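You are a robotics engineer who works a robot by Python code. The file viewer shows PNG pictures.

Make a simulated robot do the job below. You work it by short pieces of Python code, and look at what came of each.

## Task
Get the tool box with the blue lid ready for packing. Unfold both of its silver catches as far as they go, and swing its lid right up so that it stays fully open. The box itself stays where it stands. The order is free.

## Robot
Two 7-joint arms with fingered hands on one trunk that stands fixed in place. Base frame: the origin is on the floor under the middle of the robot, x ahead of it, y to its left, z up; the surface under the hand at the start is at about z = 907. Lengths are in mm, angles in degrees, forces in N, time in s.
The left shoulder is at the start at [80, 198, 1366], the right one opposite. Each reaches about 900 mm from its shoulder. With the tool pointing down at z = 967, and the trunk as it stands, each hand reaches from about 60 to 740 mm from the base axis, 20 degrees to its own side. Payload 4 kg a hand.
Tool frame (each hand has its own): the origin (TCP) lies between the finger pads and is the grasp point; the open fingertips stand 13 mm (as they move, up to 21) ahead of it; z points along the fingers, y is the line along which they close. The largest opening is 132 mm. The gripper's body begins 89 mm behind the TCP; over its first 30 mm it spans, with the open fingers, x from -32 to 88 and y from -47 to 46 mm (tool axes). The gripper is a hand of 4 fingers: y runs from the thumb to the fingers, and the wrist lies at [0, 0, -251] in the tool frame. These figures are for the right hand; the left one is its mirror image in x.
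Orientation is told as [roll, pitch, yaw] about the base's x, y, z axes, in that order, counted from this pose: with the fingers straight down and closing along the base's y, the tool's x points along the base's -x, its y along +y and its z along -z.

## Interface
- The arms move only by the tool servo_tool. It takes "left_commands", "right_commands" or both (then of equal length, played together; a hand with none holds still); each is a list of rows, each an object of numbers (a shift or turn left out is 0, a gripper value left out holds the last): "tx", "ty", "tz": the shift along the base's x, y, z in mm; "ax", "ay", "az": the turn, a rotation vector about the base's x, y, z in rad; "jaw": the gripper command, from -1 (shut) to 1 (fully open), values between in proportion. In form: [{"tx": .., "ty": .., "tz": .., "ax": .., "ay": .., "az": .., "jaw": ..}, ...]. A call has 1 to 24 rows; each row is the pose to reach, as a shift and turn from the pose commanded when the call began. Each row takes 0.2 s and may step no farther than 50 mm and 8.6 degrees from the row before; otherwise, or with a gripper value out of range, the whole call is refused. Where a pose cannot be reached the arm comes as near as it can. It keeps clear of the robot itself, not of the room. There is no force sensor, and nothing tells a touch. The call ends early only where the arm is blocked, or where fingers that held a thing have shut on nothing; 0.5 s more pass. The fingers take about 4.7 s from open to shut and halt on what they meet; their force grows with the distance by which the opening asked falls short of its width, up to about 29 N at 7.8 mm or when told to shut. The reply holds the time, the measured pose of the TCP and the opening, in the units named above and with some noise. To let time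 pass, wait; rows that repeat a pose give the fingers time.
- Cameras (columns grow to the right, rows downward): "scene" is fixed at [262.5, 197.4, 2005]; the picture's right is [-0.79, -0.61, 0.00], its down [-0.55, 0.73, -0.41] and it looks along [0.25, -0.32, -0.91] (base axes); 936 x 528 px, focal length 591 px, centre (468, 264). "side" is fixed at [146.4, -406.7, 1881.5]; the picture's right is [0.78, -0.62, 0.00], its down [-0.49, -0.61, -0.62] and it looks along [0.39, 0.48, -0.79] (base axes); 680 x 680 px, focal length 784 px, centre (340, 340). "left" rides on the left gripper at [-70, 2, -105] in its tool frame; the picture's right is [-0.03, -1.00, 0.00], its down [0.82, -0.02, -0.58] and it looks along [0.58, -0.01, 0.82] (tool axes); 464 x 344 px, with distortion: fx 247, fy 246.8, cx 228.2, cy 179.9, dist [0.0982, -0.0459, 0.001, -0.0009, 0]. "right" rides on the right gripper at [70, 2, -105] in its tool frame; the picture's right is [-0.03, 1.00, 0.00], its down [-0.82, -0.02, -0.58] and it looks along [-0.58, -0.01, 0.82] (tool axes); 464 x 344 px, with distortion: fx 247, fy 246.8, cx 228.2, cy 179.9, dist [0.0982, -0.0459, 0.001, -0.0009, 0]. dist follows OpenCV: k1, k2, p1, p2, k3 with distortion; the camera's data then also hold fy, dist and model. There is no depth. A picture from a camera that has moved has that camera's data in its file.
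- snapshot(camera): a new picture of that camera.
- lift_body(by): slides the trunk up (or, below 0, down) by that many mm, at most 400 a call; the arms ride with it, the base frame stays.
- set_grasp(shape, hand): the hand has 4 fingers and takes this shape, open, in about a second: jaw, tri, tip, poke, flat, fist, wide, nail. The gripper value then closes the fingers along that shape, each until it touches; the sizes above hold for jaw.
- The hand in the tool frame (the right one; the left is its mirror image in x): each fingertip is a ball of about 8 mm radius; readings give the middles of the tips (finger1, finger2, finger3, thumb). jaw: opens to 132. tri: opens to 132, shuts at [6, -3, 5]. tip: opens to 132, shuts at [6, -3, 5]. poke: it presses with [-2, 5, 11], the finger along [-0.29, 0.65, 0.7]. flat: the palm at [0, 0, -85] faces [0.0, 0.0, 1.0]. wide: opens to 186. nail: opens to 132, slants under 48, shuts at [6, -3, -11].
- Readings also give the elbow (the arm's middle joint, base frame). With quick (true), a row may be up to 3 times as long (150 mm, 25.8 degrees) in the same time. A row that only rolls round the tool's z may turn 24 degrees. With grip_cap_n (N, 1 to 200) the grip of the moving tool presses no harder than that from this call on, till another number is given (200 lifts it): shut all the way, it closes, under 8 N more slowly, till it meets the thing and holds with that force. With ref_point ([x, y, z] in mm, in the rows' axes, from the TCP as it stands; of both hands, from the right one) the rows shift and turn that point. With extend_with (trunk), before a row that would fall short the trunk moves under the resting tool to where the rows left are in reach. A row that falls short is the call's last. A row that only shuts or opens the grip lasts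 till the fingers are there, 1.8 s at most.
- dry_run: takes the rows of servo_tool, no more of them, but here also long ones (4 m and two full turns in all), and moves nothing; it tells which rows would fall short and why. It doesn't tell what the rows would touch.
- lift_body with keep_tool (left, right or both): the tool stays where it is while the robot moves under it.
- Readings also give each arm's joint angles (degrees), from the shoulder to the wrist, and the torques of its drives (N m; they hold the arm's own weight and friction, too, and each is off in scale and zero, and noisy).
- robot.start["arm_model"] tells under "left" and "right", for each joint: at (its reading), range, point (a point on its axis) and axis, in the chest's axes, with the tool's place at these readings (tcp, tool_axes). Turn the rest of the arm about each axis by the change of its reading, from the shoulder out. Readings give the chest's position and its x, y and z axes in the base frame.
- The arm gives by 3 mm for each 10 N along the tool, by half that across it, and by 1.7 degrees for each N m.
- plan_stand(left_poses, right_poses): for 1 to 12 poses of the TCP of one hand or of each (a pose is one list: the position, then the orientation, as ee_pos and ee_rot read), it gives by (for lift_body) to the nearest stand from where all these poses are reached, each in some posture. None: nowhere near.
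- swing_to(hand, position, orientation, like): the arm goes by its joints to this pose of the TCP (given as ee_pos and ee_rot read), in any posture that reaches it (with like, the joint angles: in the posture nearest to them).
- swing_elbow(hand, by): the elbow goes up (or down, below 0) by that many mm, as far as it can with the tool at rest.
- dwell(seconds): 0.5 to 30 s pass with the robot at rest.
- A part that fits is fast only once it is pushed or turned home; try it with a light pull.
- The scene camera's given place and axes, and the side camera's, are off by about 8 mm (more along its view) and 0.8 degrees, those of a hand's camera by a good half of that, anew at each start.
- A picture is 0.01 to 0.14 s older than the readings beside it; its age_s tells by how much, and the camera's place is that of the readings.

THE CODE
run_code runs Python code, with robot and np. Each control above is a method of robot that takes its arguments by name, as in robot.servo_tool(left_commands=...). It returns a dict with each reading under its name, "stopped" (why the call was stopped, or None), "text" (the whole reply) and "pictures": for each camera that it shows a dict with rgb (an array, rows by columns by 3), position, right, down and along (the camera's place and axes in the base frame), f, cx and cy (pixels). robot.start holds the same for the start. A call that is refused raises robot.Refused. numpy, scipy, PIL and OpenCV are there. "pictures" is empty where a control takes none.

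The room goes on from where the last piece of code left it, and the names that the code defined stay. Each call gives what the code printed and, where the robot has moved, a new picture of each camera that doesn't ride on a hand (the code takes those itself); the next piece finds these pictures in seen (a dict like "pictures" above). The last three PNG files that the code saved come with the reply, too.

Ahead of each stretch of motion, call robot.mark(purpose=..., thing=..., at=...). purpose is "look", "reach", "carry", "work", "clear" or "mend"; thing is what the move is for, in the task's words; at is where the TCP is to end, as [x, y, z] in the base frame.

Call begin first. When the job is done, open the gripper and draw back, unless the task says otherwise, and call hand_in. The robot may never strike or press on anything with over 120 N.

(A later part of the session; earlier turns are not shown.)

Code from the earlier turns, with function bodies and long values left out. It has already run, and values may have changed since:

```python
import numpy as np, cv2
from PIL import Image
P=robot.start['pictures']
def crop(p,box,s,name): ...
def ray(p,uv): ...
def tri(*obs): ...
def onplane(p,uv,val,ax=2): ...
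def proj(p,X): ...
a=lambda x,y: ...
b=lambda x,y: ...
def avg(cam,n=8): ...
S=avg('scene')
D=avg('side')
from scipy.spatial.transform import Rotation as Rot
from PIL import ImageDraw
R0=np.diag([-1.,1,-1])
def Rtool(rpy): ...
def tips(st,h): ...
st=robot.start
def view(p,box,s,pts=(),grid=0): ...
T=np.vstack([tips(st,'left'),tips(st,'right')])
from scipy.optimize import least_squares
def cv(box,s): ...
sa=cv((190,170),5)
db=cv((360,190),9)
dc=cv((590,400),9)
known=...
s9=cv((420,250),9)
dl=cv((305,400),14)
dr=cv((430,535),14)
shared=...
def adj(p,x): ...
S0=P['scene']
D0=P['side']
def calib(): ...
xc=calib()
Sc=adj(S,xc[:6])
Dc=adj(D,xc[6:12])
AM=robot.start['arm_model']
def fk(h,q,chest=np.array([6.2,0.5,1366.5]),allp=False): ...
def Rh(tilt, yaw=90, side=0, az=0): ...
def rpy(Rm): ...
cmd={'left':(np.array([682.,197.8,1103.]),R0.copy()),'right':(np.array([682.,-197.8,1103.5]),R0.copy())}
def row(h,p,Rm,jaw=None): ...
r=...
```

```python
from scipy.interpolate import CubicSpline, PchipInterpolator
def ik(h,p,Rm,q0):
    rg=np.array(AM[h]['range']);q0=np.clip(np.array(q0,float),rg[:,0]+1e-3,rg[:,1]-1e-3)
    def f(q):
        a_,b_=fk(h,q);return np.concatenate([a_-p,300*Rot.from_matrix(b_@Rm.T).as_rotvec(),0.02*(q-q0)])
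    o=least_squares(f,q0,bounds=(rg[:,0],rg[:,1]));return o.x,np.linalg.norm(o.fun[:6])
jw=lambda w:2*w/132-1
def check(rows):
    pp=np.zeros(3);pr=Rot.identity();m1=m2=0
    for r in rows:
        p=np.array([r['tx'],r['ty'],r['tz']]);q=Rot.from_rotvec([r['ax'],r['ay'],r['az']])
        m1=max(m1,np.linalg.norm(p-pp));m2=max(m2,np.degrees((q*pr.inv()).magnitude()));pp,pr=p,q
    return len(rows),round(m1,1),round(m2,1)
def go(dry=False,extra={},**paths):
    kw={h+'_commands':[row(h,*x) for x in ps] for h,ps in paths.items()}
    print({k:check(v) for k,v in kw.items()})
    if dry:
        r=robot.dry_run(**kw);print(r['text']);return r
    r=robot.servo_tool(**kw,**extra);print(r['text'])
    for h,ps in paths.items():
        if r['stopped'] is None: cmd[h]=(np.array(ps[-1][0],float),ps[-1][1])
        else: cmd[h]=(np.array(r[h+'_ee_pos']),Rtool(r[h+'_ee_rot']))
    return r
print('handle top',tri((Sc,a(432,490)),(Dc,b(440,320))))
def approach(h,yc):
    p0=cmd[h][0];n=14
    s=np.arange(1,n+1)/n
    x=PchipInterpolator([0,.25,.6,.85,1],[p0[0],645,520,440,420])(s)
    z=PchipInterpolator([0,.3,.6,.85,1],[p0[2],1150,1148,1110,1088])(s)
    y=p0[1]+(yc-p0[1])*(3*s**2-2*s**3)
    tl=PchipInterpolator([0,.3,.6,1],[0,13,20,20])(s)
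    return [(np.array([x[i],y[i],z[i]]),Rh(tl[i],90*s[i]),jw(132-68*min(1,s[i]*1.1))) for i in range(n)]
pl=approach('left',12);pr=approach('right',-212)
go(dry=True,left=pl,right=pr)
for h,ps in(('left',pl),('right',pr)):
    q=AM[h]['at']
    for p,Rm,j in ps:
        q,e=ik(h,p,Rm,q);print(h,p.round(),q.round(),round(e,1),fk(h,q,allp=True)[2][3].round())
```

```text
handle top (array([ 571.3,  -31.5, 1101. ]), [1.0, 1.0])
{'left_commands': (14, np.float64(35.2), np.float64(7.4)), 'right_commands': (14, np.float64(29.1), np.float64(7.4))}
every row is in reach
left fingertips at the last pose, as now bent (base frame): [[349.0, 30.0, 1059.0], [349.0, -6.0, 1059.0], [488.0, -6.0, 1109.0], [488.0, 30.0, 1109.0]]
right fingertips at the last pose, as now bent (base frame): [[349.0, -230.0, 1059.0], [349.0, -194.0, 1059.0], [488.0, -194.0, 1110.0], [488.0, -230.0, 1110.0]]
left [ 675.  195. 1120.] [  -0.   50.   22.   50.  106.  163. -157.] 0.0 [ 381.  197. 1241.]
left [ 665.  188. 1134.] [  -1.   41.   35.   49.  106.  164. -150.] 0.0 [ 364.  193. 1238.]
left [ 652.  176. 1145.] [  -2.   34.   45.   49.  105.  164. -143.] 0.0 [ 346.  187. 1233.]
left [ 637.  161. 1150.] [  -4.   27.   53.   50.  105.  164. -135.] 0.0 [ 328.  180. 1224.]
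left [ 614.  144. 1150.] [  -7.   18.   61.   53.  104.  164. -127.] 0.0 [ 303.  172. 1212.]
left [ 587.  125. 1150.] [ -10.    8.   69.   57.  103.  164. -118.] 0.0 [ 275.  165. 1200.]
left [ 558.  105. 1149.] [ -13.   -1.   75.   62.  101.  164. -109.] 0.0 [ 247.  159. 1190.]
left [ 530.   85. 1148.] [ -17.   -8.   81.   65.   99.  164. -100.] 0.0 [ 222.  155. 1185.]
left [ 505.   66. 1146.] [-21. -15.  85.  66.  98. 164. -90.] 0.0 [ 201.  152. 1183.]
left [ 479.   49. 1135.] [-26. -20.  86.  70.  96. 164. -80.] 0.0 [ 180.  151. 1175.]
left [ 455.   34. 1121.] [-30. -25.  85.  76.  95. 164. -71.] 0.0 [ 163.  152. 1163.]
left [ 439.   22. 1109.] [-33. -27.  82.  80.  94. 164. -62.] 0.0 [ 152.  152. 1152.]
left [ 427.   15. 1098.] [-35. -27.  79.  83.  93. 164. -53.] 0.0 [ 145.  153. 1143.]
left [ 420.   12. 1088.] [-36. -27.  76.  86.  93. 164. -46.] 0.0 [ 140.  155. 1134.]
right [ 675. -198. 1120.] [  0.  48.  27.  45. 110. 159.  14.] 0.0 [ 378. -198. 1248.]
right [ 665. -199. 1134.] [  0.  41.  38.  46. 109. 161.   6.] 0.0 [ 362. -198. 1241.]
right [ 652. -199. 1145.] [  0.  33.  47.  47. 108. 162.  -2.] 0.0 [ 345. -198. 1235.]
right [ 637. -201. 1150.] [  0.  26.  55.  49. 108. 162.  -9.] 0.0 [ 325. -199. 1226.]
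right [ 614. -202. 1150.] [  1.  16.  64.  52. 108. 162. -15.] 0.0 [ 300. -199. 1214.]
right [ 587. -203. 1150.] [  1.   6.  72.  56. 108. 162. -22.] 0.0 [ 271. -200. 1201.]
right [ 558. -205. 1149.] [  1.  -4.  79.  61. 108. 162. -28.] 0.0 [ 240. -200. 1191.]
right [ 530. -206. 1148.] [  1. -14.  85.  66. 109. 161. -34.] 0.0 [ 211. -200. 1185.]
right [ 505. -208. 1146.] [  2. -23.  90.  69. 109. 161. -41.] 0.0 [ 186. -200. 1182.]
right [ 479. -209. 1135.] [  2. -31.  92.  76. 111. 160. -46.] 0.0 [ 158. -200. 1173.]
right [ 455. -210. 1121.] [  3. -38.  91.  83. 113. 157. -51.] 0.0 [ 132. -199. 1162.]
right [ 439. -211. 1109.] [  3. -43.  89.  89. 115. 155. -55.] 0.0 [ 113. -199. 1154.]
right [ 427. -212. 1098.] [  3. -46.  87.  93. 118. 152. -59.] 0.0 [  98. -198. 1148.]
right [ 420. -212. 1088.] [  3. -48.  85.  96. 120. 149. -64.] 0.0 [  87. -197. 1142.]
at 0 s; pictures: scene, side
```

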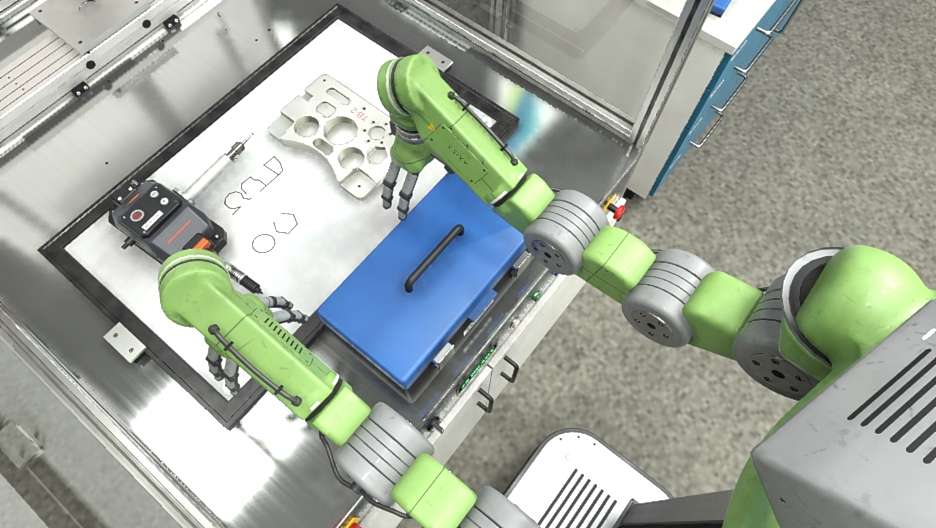

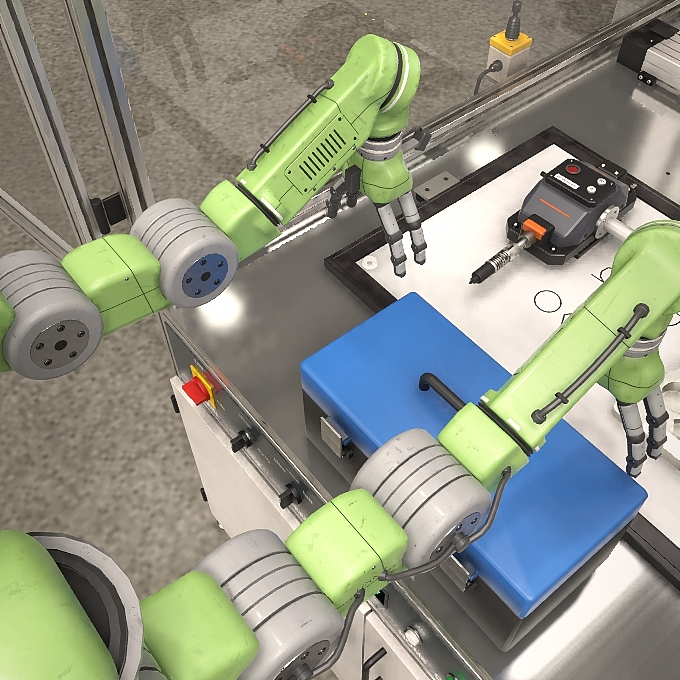

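```python
def approach(h,yc):
    p0=cmd[h][0];n=14
    s=np.arange(1,n+1)/n
    x=PchipInterpolator([0,.25,.6,.85,1],[p0[0],650,520,440,420])(s)
    z=PchipInterpolator([0,.3,.55,.85,1],[p0[2],1160,1157,1110,1088])(s)
    y=p0[1]+(yc-p0[1])*(3*s**2-2*s**3)
    tl=PchipInterpolator([0,.3,.55,1],[0,15,21,20])(s)
    return [(np.array([x[i],y[i],z[i]]),Rh(tl[i],90*s[i]),jw(132-68*min(1,s[i]*1.1))) for i in range(n)]
pl=approach('left',12);pr=approach('right',-212)
r=go(dry=True,left=pl,right=pr)
if 'every row is in reach' in r['text']:
    robot.mark(purpose='reach',thing='both silver catches of the tool box',at=[420,-212,1088])
    st=go(left=pl,right=pr)
    L1=avg('left',6);R1=avg('right',6);st1=st
    view(L1,(0,0,464,344),3).save('a.png');view(R1,(0,0,464,344),3).save('b.png')
```

```text
{'left_commands': (14, np.float64(36.7), np.float64(7.8)), 'right_commands': (14, np.float64(30.9), np.float64(7.8))}
every row is in reach
left fingertips at the last pose, as now bent (base frame): [[349.0, 30.0, 1059.0], [349.0, -6.0, 1059.0], [488.0, -6.0, 1109.0], [488.0, 30.0, 1109.0]]
right fingertips at the last pose, as now bent (base frame): [[349.0, -230.0, 1059.0], [349.0, -194.0, 1059.0], [488.0, -194.0, 1110.0], [488.0, -230.0, 1110.0]]
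{'left_commands': (14, np.float64(36.7), np.float64(7.8)), 'right_commands': (14, np.float64(30.9), np.float64(7.8))}
time_s: 3.9
left_ee_pos: [416.2, 11.5, 1087.8]
left_ee_rot: [-19.9, 0.1, 89.8]
left_width: 63.3
left_shape: jaw
left_fingertips: [[-17.9, 39.7, 5.2], [18.0, 40.4, 5.3], [17.8, -39.1, 5.0], [-17.9, -39.6, 5.1]]
left_joint angles: [-36.6, -28.7, 78.0, 85.9, 91.5, 164.9, -46.8]
left_joint torques: [0.1, 8.03, 11.63, 4.38, -0.28, -0.14, -0.15]
left_elbow: [139.0, 156.9, 1135.5]
right_ee_pos: [417.4, -211.3, 1087.9]
right_ee_rot: [-20.1, -0.4, 89.9]
right_width: 63.6
right_shape: jaw
right_fingertips: [[18.0, 40.1, 5.0], [-17.8, 40.6, 5.0], [-18.2, -39.7, 5.2], [18.5, -40.4, 5.1]]
right_joint angles: [3.2, -49.7, 87.2, 95.4, 120.9, 148.4, -62.8]
right_joint torques: [1.72, 2.99, 12.11, 4.49, 0.27, -0.13, -0.31]
right_elbow: [81.6, -199.2, 1143.0]
left joints allow a turn about the tool's z of: [140.0, -210.0]
right joints allow a turn about the tool's z of: [240.0, -110.0]
trunk travel left (down, up): [-775.0, 65.0]
chest position: [1.3, -0.1, 1362.9]
chest axes: [[1.0, 0.0, -0.001], [0.0, 1.0, 0.0004], [0.001, -0.0004, 1.0]]
at 4 s; pictures: scene, side, a.png, b.png
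```

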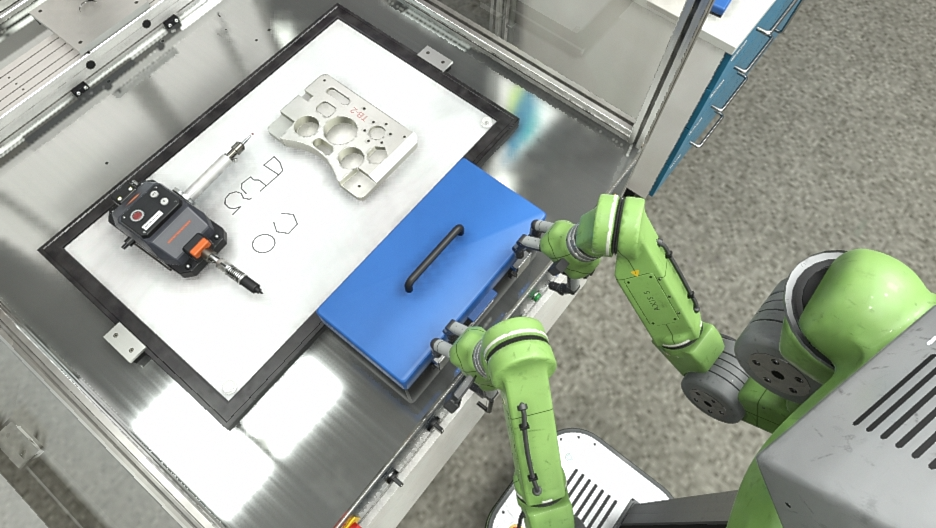

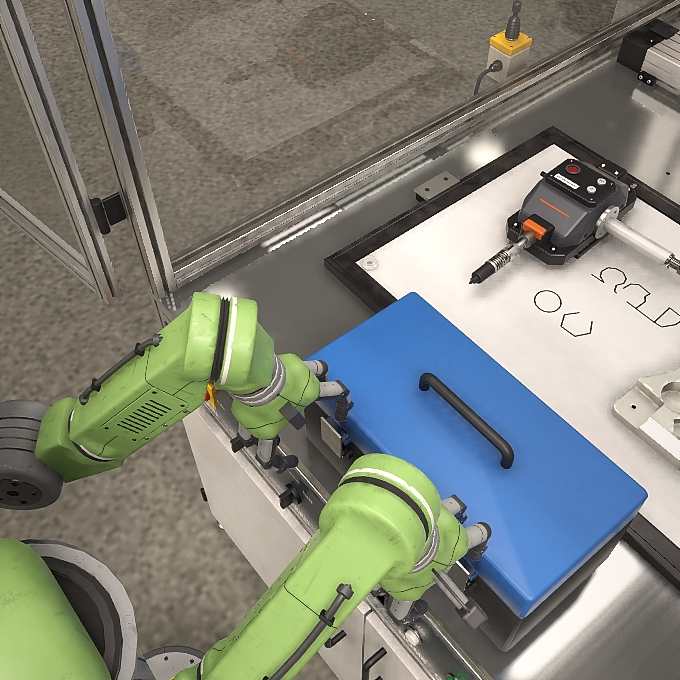

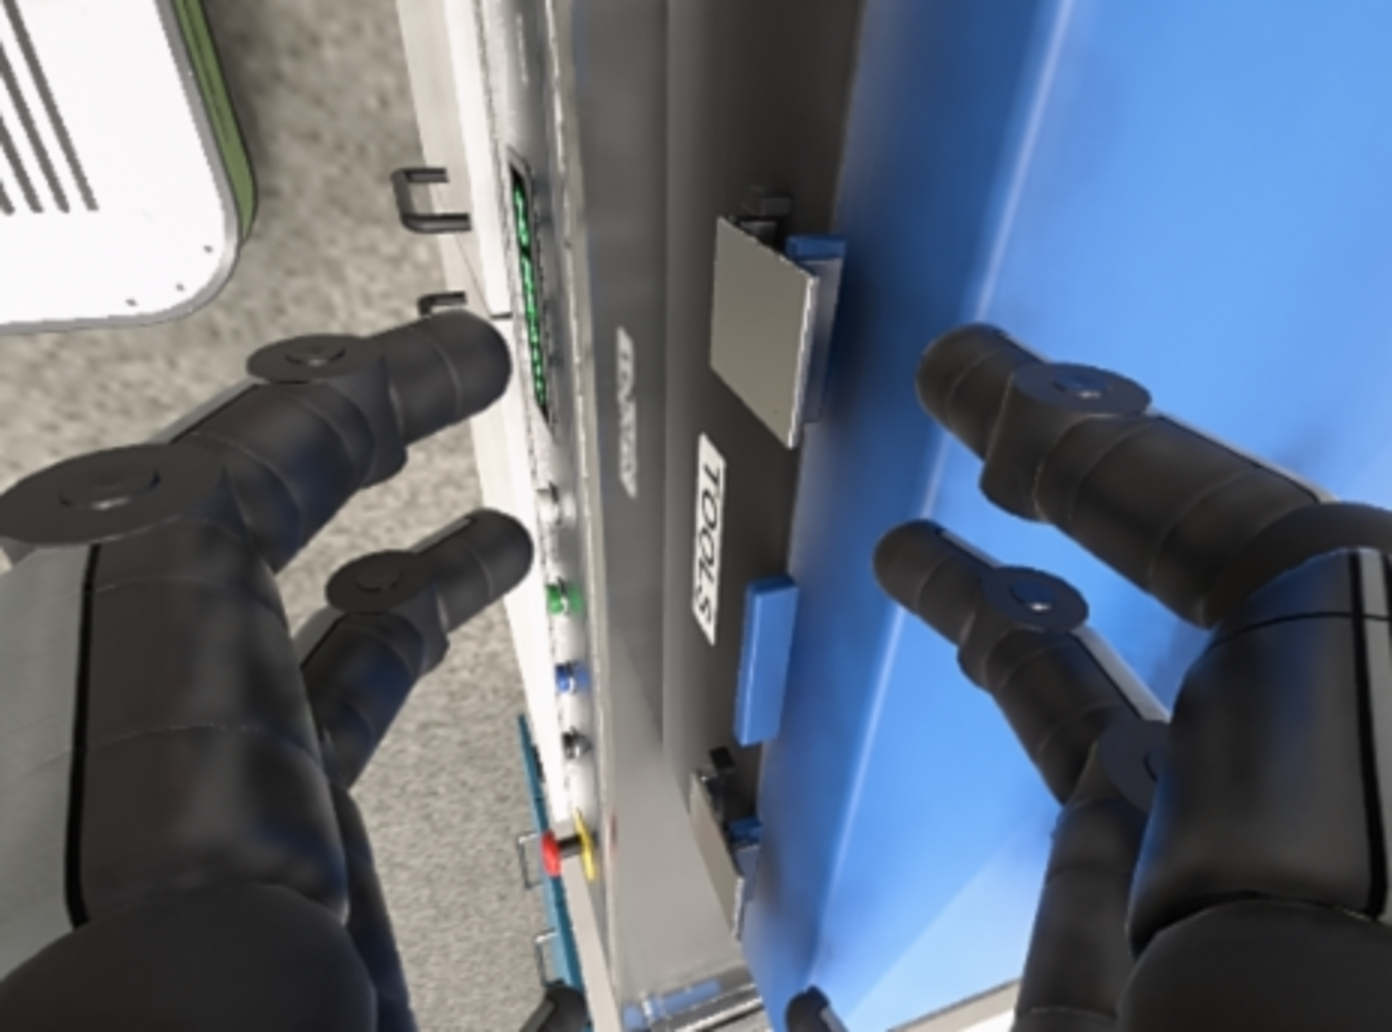

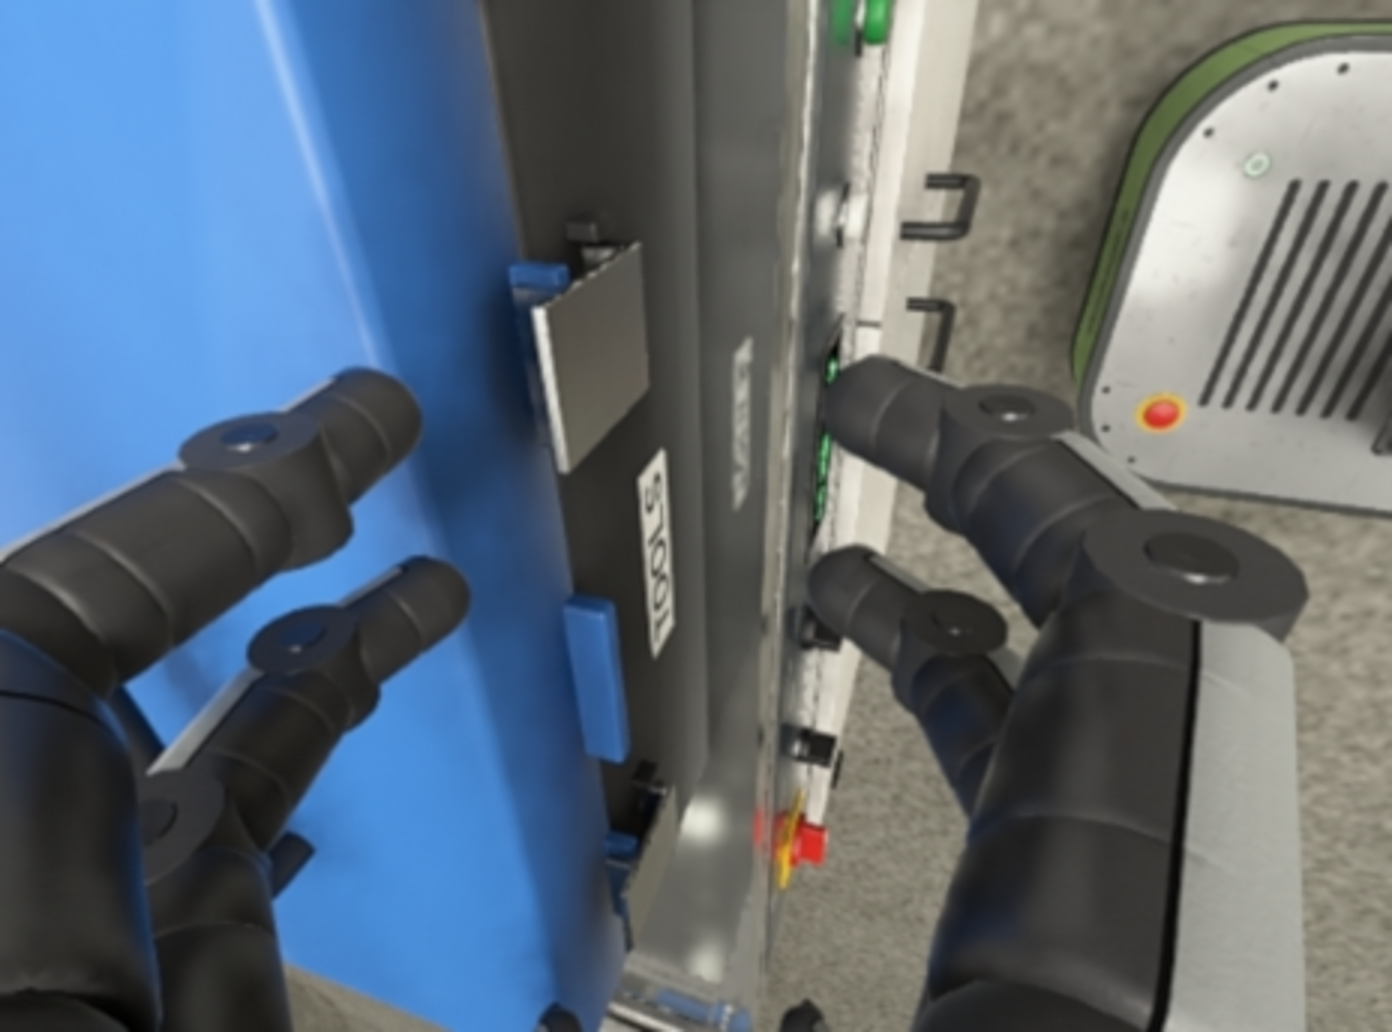

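```python
T1=np.vstack([tips(st,'left'),tips(st,'right')]);print(T1.round(1))
view(L1,(220,50,320,170),9).save('a.png')
view(R1,(140,60,240,180),9).save('b.png')
im=Image.new('RGB',(1280,1440));im.paste(view(L1,(210,135,290,315),8),(0,0));im.paste(view(R1,(170,140,250,320),8),(640,0));im.save('c.png')
for i,X in enumerate(T1): print(i,(proj(L1,X)*3).round(),(proj(R1,X)*3).round())
print(L1['position'],R1['position'])
```

```text
[[ 380.7   29.5 1069.4]
 [ 380.    -6.4 1069.1]
 [ 454.6   -6.4 1096.4]
 [ 455.2   29.3 1096.5]
 [ 381.4 -229.1 1069.3]
 [ 381.  -193.3 1069.4]
 [ 456.5 -193.2 1096.8]
 [ 457.1 -229.9 1096.9]]
0 [428. 406.] [ 822. 1078.]
1 [459. 584.] [ 833. 1031.]
2 [884. 592.] [ 588. 1034.]
3 [928. 419.] [ 596. 1080.]
4 [ 553. 1085.] [939. 401.]
5 [ 544. 1039.] [908. 579.]
6 [ 793. 1041.] [480. 587.]
7 [ 784. 1089.] [432. 409.]
[ 380.5   81.7 1185. ] [ 380.2 -281.6 1185.1]
at 4 s; pictures: a.png, b.png, c.png
```

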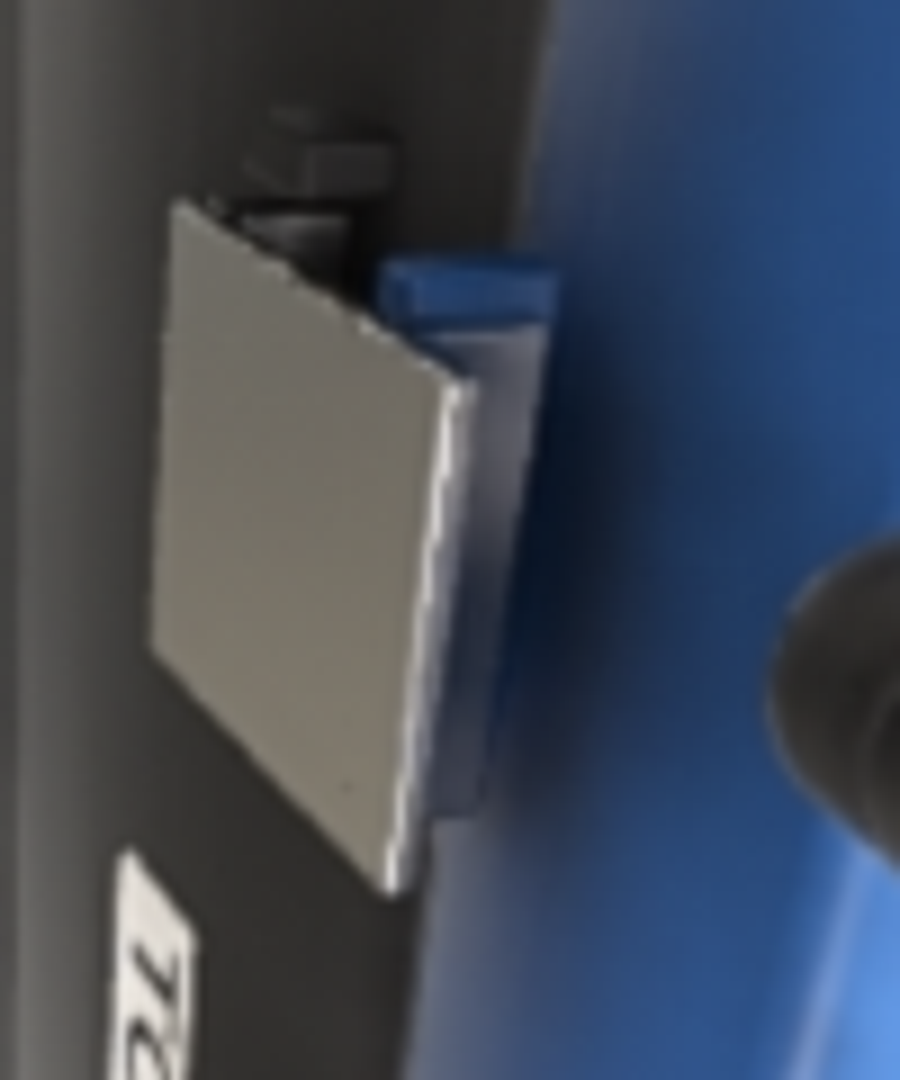

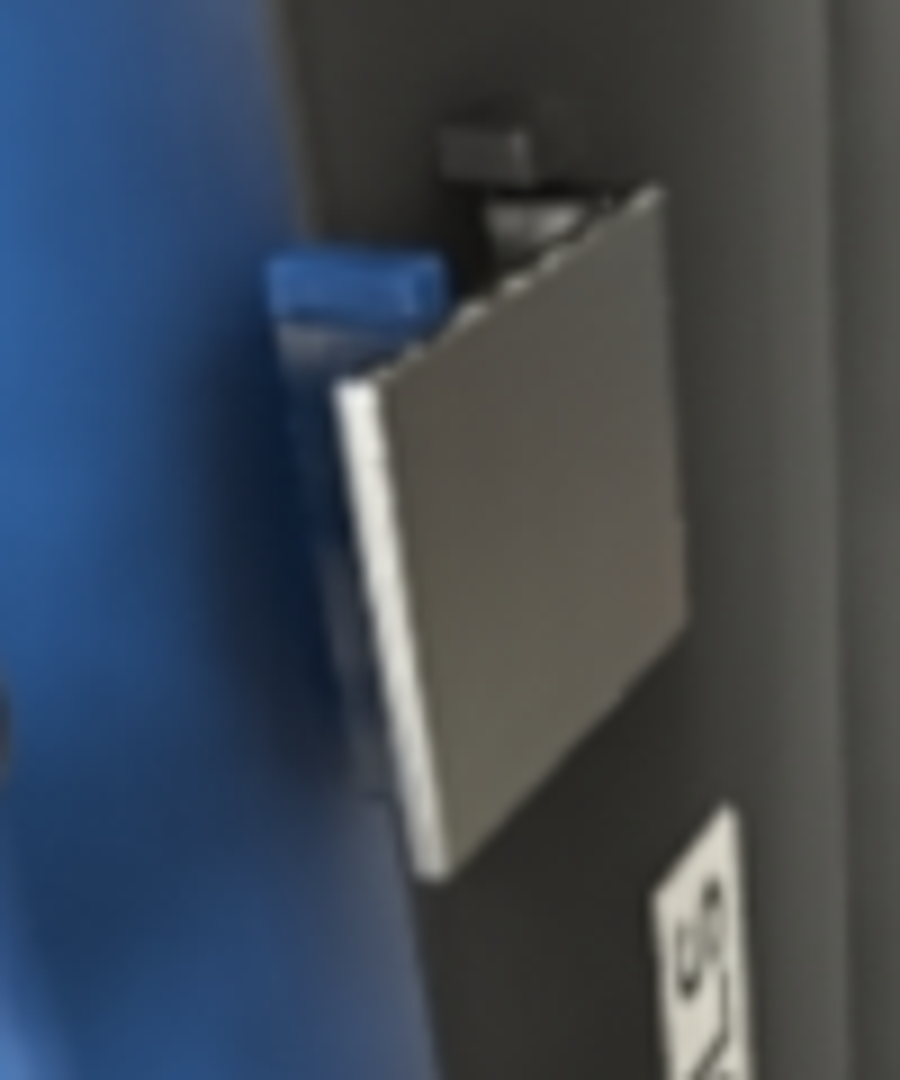

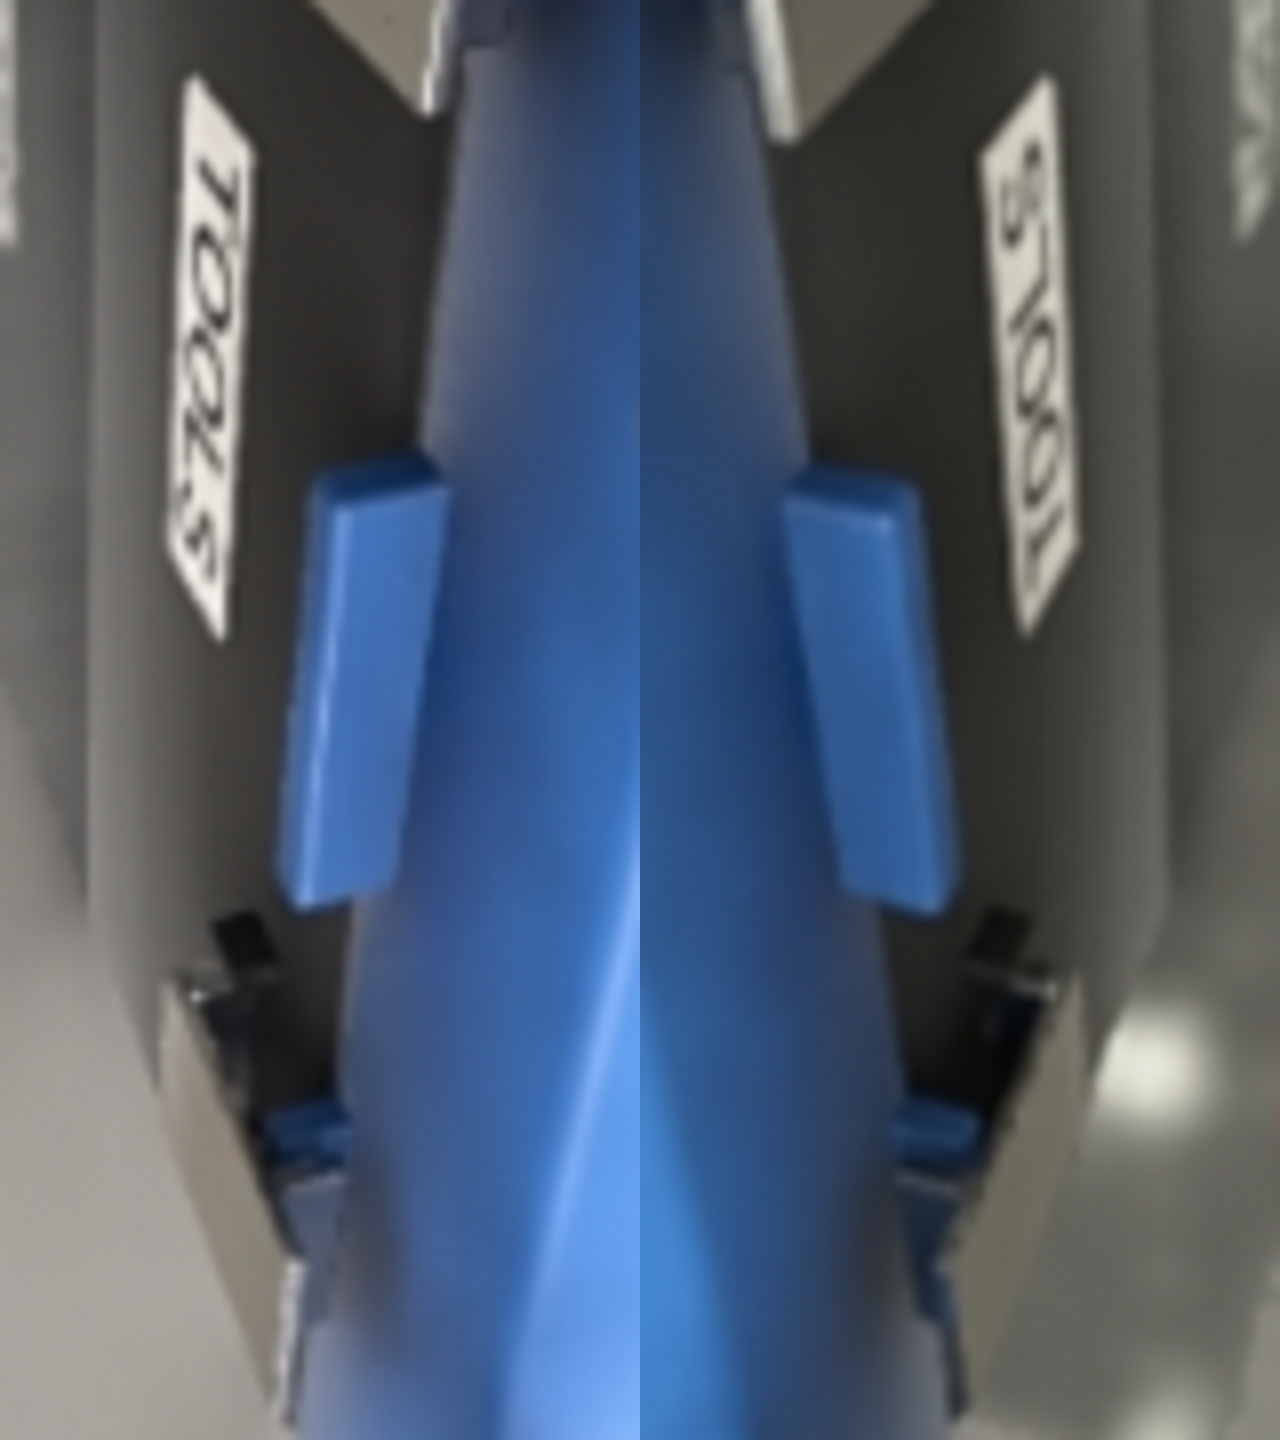

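```python
la=cv((220,50),9);ra=cv((140,60),9);lc=cv((210,135),8);rc=lambda x,y:(170+(x-640)/8,140+y/8);t3=cv((0,0),3)
known2=[(k,X,uv,1.0) for k,X,uv in known]+[('L',T1[0],t3(461,363),.8),('L',T1[1],t3(492,550),.8),('L',T1[2],t3(915,561),.8),('L',T1[3],t3(968,376),.8),
('R',T1[7],t3(371,418),.8),('R',T1[6],t3(428,597),.8),('R',T1[4],t3(877,408),.8),('R',T1[5],t3(850,587),.8)]
F={'circle':dict(S=shared[0][0],D=shared[0][1]),'pen':dict(S=shared[1][0],D=shared[1][1]),'red':dict(S=shared[2][0],D=shared[2][1]),
'BL':dict(S=shared[3][0],D=shared[3][1]),'FL':dict(S=shared[4][0],D=shared[4][1]),
'cL top L':dict(S=s9(168,1015),D=dl(228,245),L=la(458,380)),
'cL top R':dict(S=s9(302,858),D=dl(495,522),L=la(397,892),R=rc(940,1268)),
'cR top R':dict(S=s9(993,38),D=dr(545,552),R=ra(357,382)),
'cR top L':dict(S=s9(882,168),R=ra(435,880),L=lc(295,1265)),
'cL bot L':dict(D=dl(240,545),L=la(175,200)),
'cL bot R':dict(D=dl(505,812),L=la(152,645),R=rc(1078,972)),
'cR bot R':dict(D=dr(470,795),R=ra(662,187)),
'cR bot L':dict(R=ra(688,620),L=lc(168,978)),
'lab LB':dict(L=lc(188,72),R=rc(1080,545)),'lab LT':dict(L=lc(255,152),R=rc(1025,640)),
'lab RB':dict(L=lc(167,545),R=rc(1052,72)),'lab RT':dict(L=lc(225,645),R=rc(980,155)),
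'tab L out top':dict(L=lc(338,510),R=rc(942,915),S=s9(485,648)),'tab R out top':dict(L=lc(300,912),R=rc(892,520),S=s9(697,390)),
'tab L in top':dict(L=lc(450,487),R=rc(845,890)),'tab R in top':dict(L=lc(395,885),R=rc(783,500)),
'tab L out bot':dict(L=lc(315,475),R=rc(960,872)),'tab R out bot':dict(L=lc(278,868),R=rc(915,483)),
}
C0={'S':S0,'D':D0,'L':L1,'R':R1};keys='SDLR'
X0=np.concatenate([np.zeros(24)]+[tri(*[(C0[k],uv) for k,uv in o.items()])[0] for o in F.values()])
def res(x):
    c={k:adj(C0[k],x[6*i:6*i+6]) for i,k in enumerate(keys)};r=[]
    for i,k in enumerate(keys):
        s=1 if i<2 else .6;r+=[x[6*i:6*i+3]/(7*s),x[6*i+3:6*i+6]/(0.012*s)]
    for k,X,uv,sg in known2:r.append((proj(c[k],X)-uv)/sg)
    for i,o in enumerate(F.values()):
        for k,uv in o.items():r.append((proj(c[k],x[24+3*i:27+3*i])-uv)/0.6)
    return np.concatenate(r)
o=least_squares(res,X0,loss='soft_l1');xb=o.x
print(o.cost);print(xb[:24].reshape(4,6).round(4))
for n,X in zip(F,xb[24:].reshape(-1,3)):print(n,X.round(1))
print(o.fun.round(1))
C={k:adj(C0[k],xb[6*i:6*i+6]) for i,k in enumerate(keys)}
def camR(p):return np.array([p['right'],p['down'],p['along']]).T
corr={'left':(camR(L1).T@xb[12:15],camR(L1).T@xb[15:18]),'right':(camR(R1).T@xb[18:21],camR(R1).T@xb[21:24])}
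def pic(cam,n=6):
    ps=[robot.snapshot(camera=cam)['pictures'][cam] for i in range(n)]
    p=dict(ps[-1]); p['rgb']=np.mean([q['rgb'].astype(float) for q in ps],0).round().astype(np.uint8)
    if cam=='scene':return adj(p,xb[:6])
    if cam=='side':return adj(p,xb[6:12])
    for k in('position','right','down','along'):p[k]=np.mean([q[k] for q in ps],0)
    return adj(p,np.concatenate([camR(p)@corr[cam][0],camR(p)@corr[cam][1]]))
print('knuckles L',[onplane(C['L'],t3(*uv),y,1) for uv,y in[((1080,383),39),((1035,597),3),((1165,765),4),((315,353),39),((110,488),40)]])
print('keeper L',onplane(C['L'],la(558,275),1034),onplane(C['L'],la(410,285),1034),'bracket',onplane(C['L'],la(395,145),472,0),onplane(C['L'],la(315,110),472,0))
```

```text
20.192118496235828
[[-9.71900e-01  4.22780e+00  1.59371e+01 -5.60000e-03  2.70000e-03
   2.37000e-02]
 [-3.31780e+00  1.83800e+00  1.38080e+00  6.50000e-03  3.40000e-03
   1.90000e-03]
 [-5.76300e+00 -6.09200e+00  7.93100e-01  1.00000e-04  3.10000e-03
   1.70000e-03]
 [-9.53130e+00 -8.41600e-01 -3.89330e+00 -1.10000e-03 -2.50000e-03
  -3.70000e-03]]
circle [922.5  42.7 921. ]
pen [819.4 123.6 965.7]
red [1094.2  167.5 1021.6]
BL [ 664.2   96.3 1076.3]
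FL [ 472.1   94.8 1074.4]
cL top L [ 454.1   31.1 1046.3]
cL top R [ 453.8   -7.7 1047.6]
cR top R [ 456.2 -231.  1043.9]
cR top L [ 454.3 -192.  1046.4]
cL bot L [453.9  31.6 993.7]
cL bot R [453.4  -7.4 995.9]
cR bot R [ 459.8 -228.7  981. ]
cR bot L [ 453.6 -192.7  995.4]
lab LB [469.5 -54.6 948.3]
lab LT [469.9 -54.7 972.5]
lab RB [ 470.2 -145.1  946.9]
lab RT [ 470.7 -145.5  972.3]
tab L out top [ 456.1  -65.9 1032.9]
tab R out top [ 456.6 -134.5 1032.7]
tab L in top [ 470.   -65.7 1033.3]
tab R in top [ 470.2 -134.  1032.9]
tab L out bot [ 456.4  -66.2 1026. ]
tab R out bot [ 456.8 -134.1 1025.5]
[-0.1  0.6  2.3 -0.5  0.2  2.  -0.5  0.3  0.2  0.5  0.3  0.2 -1.4 -1.5
  0.2  0.   0.4  0.2 -2.3 -0.2 -0.9 -0.2 -0.4 -0.5  0.9 -0.3  0.4 -0.1
 -1.3  0.9 -1.4  0.6  0.  -0.2  1.2  0.   0.2 -0.8  0.1 -0.   0.2 -0.4
  0.3  0.1  0.3  0.3 -2.  -0.3  0.5 -0.6 -0.2  0.5 -0.2  0.   0.1 -0.7
 -0.5  1.1  2.1 -0.4  0.   0.1  0.1 -0.   0.3  0.5  0.4 -0.2 -0.1 -0.3
 -0.2  0.2 -0.4 -0.7 -0.5  0.3 -0.3 -0.5 -0.4  0.2  0.4  0.7  0.6 -0.4
 -0.1  0.   0.1  0.4  0.6  0.4  0.4 -0.1  0.6  0.3 -0.4 -1.8 -0.1 -0.
  0.3  0.1  0.4 -0.5  0.2  0.1  0.4 -0.2  0.3 -0.4 -0.3  0.  -0.9  0.8
  0.6  0.  -0.1 -0.  -0.7 -0.1 -0.3 -0.3 -0.2  0.  -0.3 -0.  -0.3 -0.
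 -0.3  0.  -0.4 -0.  -0.5  0.   0.2  0.   0.2 -0.   0.1  0.   0.1 -0.
 -0.2  0.1 -0.2 -0.1 -0.2  0.3 -0.2  0.1 -0.3 -0.1 -0.   0.5  0.   0.
  0.  -0.  -0.1 -0.  -0.1  0.  -0.1 -0.  -0.1  0.   0.3  0.   0.3 -0. ]
knuckles L [array([ 450.1,   39. , 1120.9]), array([ 457.1,    3. , 1120.4]), array([ 448.6,    4. , 1150.9]), array([ 362.9,   39. , 1085.6]), array([ 348.4,   40. , 1116.5])]
keeper L [ 468.3   34.  1034. ] [ 456.1   34.2 1034. ] bracket [472.   36.  998.9] [472.   35.8 982.6]
at 4 s; pictures: none, as the robot has not moved
```

```python
def state(n=10):
    rs=[robot.snapshot(camera='left') for i in range(n)]
    return {k:np.mean([r[k] for r in rs],0) for k in rs[0] if k.startswith(('left_','right_')) and not k.endswith('shape')}
s=state();print({k:np.round(v,2).tolist() for k,v in s.items()})
if 'left_ee_pos' not in s: s=st
for h in cmd: cmd[h]=(np.array(s[h+'_ee_pos']),cmd[h][1])
FAR=np.array([0,-39.8,5.])
def tp(x,y,z,tilt,off=FAR,jaw=None):
    Rm=Rh(tilt);return (np.array([x,y,z])-Rm@off,Rm,jaw)
YC={'left':12,'right':-211.5}
path=[(458,1084,23),(459.8,1072,26),(460.5,1062,27),(460.5,1057,27)]
ps={h:[tp(x,YC[h],z,t) for x,z,t in path] for h in YC}
r=go(dry=True,**ps)
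if 'every row is in reach' in r['text']:
    robot.mark(purpose='reach',thing='both silver catches of the tool box',at=ps['right'][-1][0].round().tolist())
    st=go(**ps)
def model(th=0,H=(464.5,996)):
    out=[]
    for yc in YC.values():
        for dy in(-19.5,19.5):
            for u,v in[(454-H[0],1046.5-H[1]),(453.5-H[0],995-H[1])]:
                c,s_=np.cos(np.radians(th)),np.sin(np.radians(th))
                out.append([H[0]+u*c-v*s_,yc+dy,H[1]+u*s_+v*c])
    return out
L2=pic('left');R2=pic('right');T2=np.vstack([tips(st,'left'),tips(st,'right')]);print(T2.round(1))
view(L2,(180,20,440,260),4,model()+list(T2)).save('a.png');view(R2,(10,20,270,260),4,model()+list(T2)).save('b.png')
```

```text
{}
{'left_commands': (4, np.float64(15.1), np.float64(3.0)), 'right_commands': (4, np.float64(15.0), np.float64(3.0))}
every row is in reach
left fingertips at the last pose, as now bent (base frame): [[390.0, 30.0, 1022.0], [390.0, -6.0, 1022.0], [461.0, -6.0, 1057.0], [462.0, 30.0, 1058.0]]
right fingertips at the last pose, as now bent (base frame): [[389.0, -230.0, 1022.0], [389.0, -194.0, 1022.0], [460.0, -194.0, 1058.0], [460.0, -230.0, 1058.0]]
{'left_commands': (4, np.float64(15.1), np.float64(3.0)), 'right_commands': (4, np.float64(15.0), np.float64(3.0))}
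time_s: 5.7
left_ee_pos: [422.3, 11.5, 1045.5]
left_ee_rot: [-27.2, 0.1, 89.9]
left_width: 63.4
left_shape: jaw
left_fingertips: [[-17.9, 39.7, 5.2], [18.0, 40.4, 5.3], [18.1, -40.4, 5.1], [-17.9, -39.6, 5.1]]
left_joint angles: [-39.0, -26.9, 58.8, 100.5, 107.4, 141.3, -25.3]
left_joint torques: [1.66, 7.54, 9.11, 4.69, -0.37, -0.33, 0.14]
left_elbow: [111.6, 170.4, 1090.1]
right_ee_pos: [421.3, -211.2, 1044.7]
right_ee_rot: [-27.4, -0.2, 90.1]
right_width: 63.8
right_shape: jaw
right_fingertips: [[18.0, 40.1, 5.0], [-17.8, 40.6, 5.0], [-17.8, -39.4, 5.6], [18.5, -40.4, 5.1]]
right_joint angles: [3.8, -46.6, 66.5, 109.7, 136.3, 128.1, -48.7]
right_joint torques: [1.26, 2.04, 9.87, 3.56, 0.3, -0.38, -0.36]
right_elbow: [49.7, -194.5, 1103.4]
left joints allow a turn about the tool's z of: [160.0, -220.0]
right joints allow a turn about the tool's z of: [240.0, -130.0]
trunk travel left (down, up): [-775.0, 65.0]
chest position: [0.6, -0.4, 1363.7]
chest axes: [[1.0, 0.0, 0.0001], [0.0, 1.0, 0.0003], [-0.0001, -0.0003, 1.0]]
[[ 389.4   29.4 1022.7]
 [ 388.8   -6.5 1022.4]
 [ 460.5   -6.6 1059.5]
 [ 459.9   29.4 1059. ]
 [ 388.  -229.2 1021.7]
 [ 387.5 -193.4 1021.6]
 [ 458.8 -193.4 1057.9]
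 [ 459.5 -229.7 1058.7]]
at 6 s; pictures: scene, side, a.png, b.png
```

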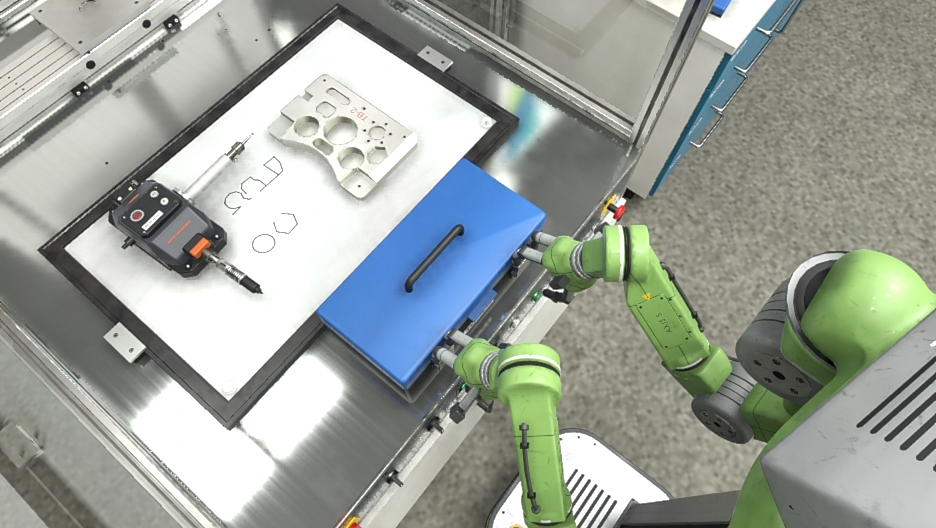

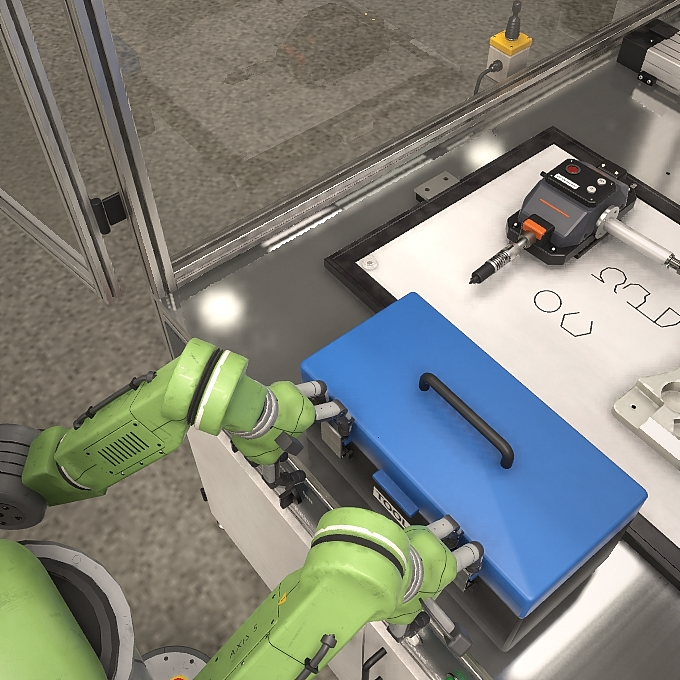

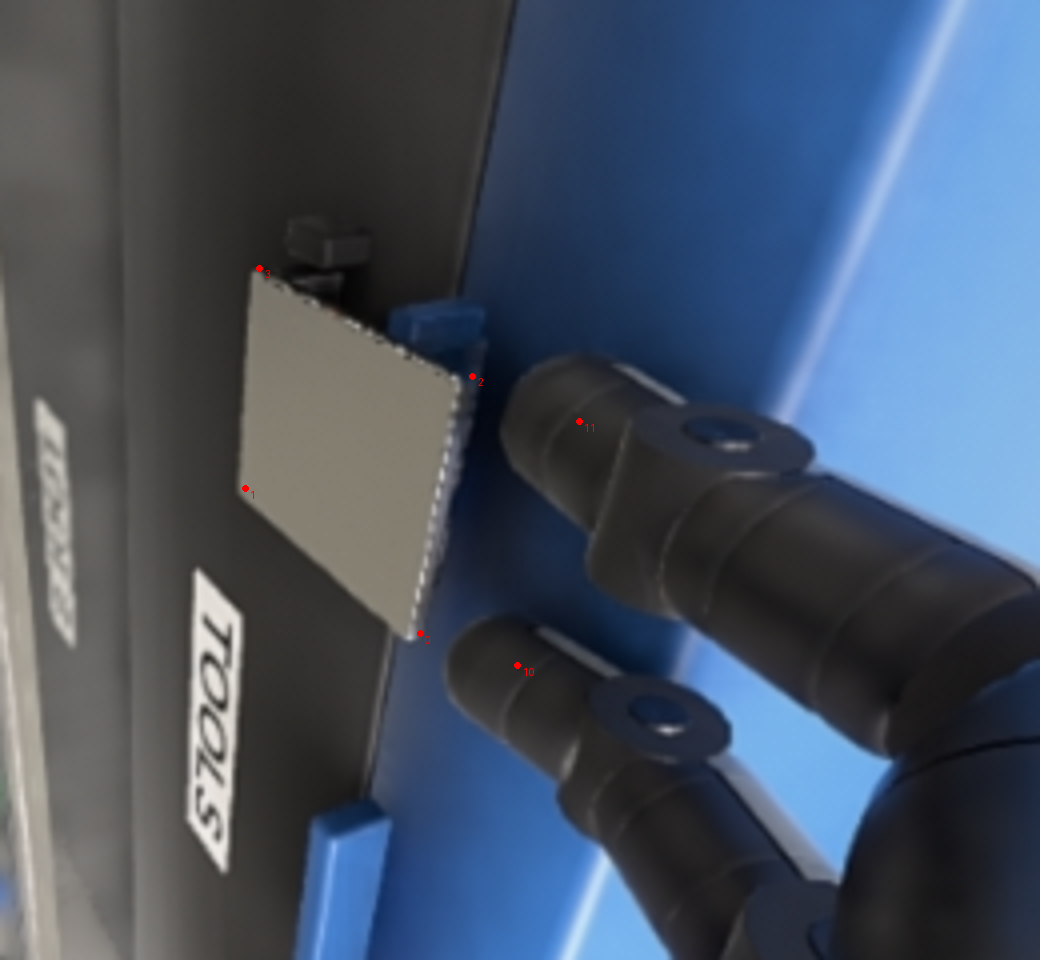

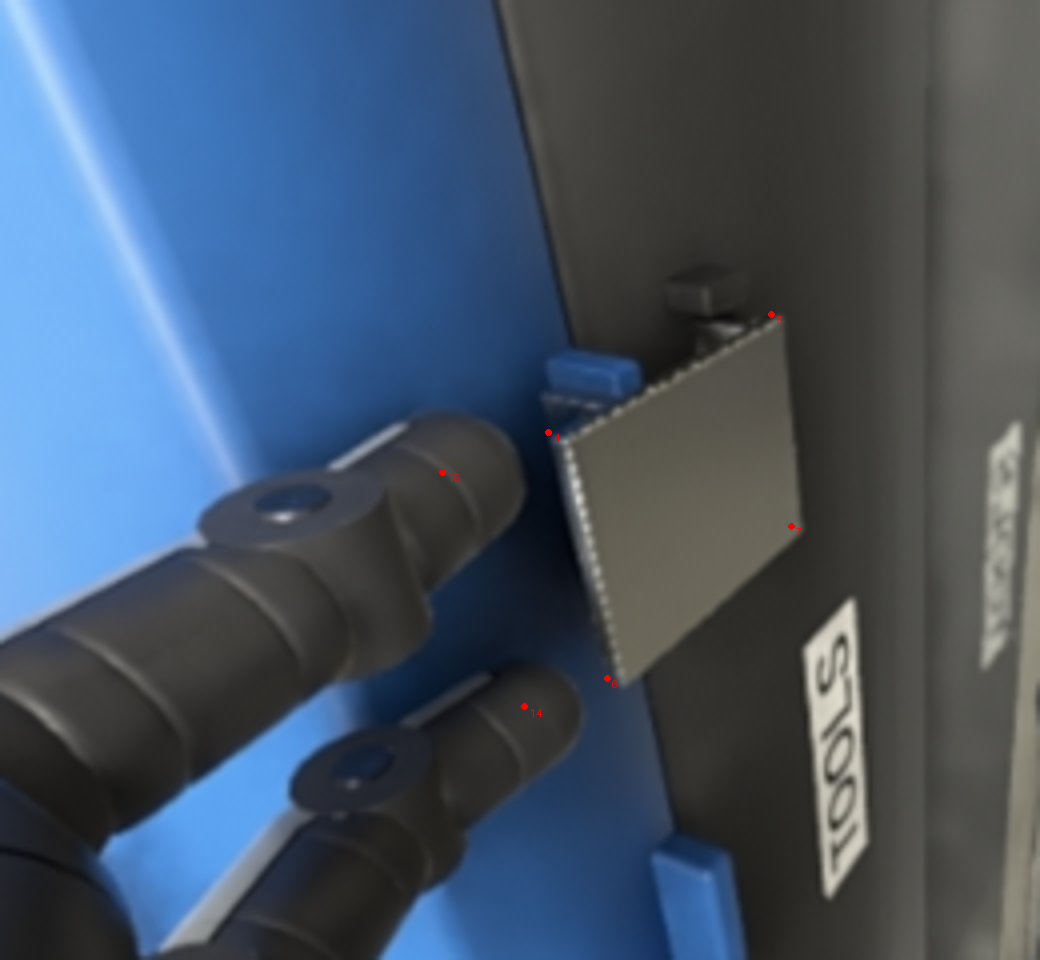

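```python
for h in cmd: cmd[h]=(np.array(st[h+'_ee_pos']),cmd[h][1])
H=(464.5,996)
def arc(th,r):return (H[0]-r*np.sin(np.radians(th)),H[1]+r*np.cos(np.radians(th)))
path=[(460.3,1054,27),(459.8,1050.5,27),(458,1047.5,27)]+[arc(th,51)+(27,) for th in(12,18,25,33,41,50)]
ps={h:[tp(x,YC[h],z,t) for x,z,t in path] for h in YC}
robot.mark(purpose='work',thing='both silver catches of the tool box',at=ps['right'][-1][0].round().tolist())
st=go(**ps)
L3=pic('left');R3=pic('right');T3=np.vstack([tips(st,'left'),tips(st,'right')]);print(T3.round(1))
view(L3,(180,20,440,260),4,model(50)).save('a.png');view(R3,(10,20,270,260),4,model(50)).save('b.png')
D3=pic('side');view(D3,(280,380,500,620),5,model(50)).save('c.png')
```

```text
{'left_commands': (9, np.float64(8.0), 0), 'right_commands': (9, np.float64(8.0), 0)}
time_s: 8.6
left_ee_pos: [387.3, 12.9, 1013.9]
left_ee_rot: [-27.1, 0.1, 89.9]
left_width: 64.1
left_shape: jaw
left_fingertips: [[-17.9, 39.7, 5.2], [18.0, 40.4, 5.3], [17.5, -40.1, 5.9], [-17.9, -39.6, 5.1]]
left_joint angles: [-43.5, -33.4, 55.3, 106.0, 110.4, 135.4, -16.0]
left_joint torques: [-0.1, 5.98, 9.28, 4.19, -0.26, -0.25, -0.01]
left_elbow: [80.6, 195.6, 1078.1]
right_ee_pos: [389.2, -211.5, 1014.2]
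right_ee_rot: [-27.0, -0.2, 90.0]
right_width: 63.1
right_shape: jaw
right_fingertips: [[18.0, 40.1, 5.0], [-17.8, 39.6, 5.2], [-17.9, -40.3, 5.2], [18.1, -39.5, 5.2]]
right_joint angles: [4.5, -49.6, 55.6, 119.9, 139.7, 122.8, -46.1]
right_joint torques: [1.57, 0.36, 9.87, 4.82, 0.34, -0.4, -0.44]
right_elbow: [4.7, -192.7, 1089.8]
left joints allow a turn about the tool's z of: [170.0, -210.0]
right joints allow a turn about the tool's z of: [230.0, -130.0]
trunk travel left (down, up): [-775.0, 65.0]
chest position: [0.8, 0.2, 1362.1]
chest axes: [[1.0, 0.0, -0.0005], [0.0, 1.0, 0.0003], [0.0005, -0.0003, 1.0]]
[[ 354.4   30.8  991.2]
 [ 353.7   -5.1  990.8]
 [ 425.7   -4.6 1026.9]
 [ 424.9   30.8 1027.4]
 [ 355.7 -229.4  991.5]
 [ 356.3 -193.6  991.7]
 [ 427.5 -193.6 1027.9]
 [ 426.8 -229.6 1027.4]]
at 9 s; pictures: scene, side, a.png, b.png, c.png
```

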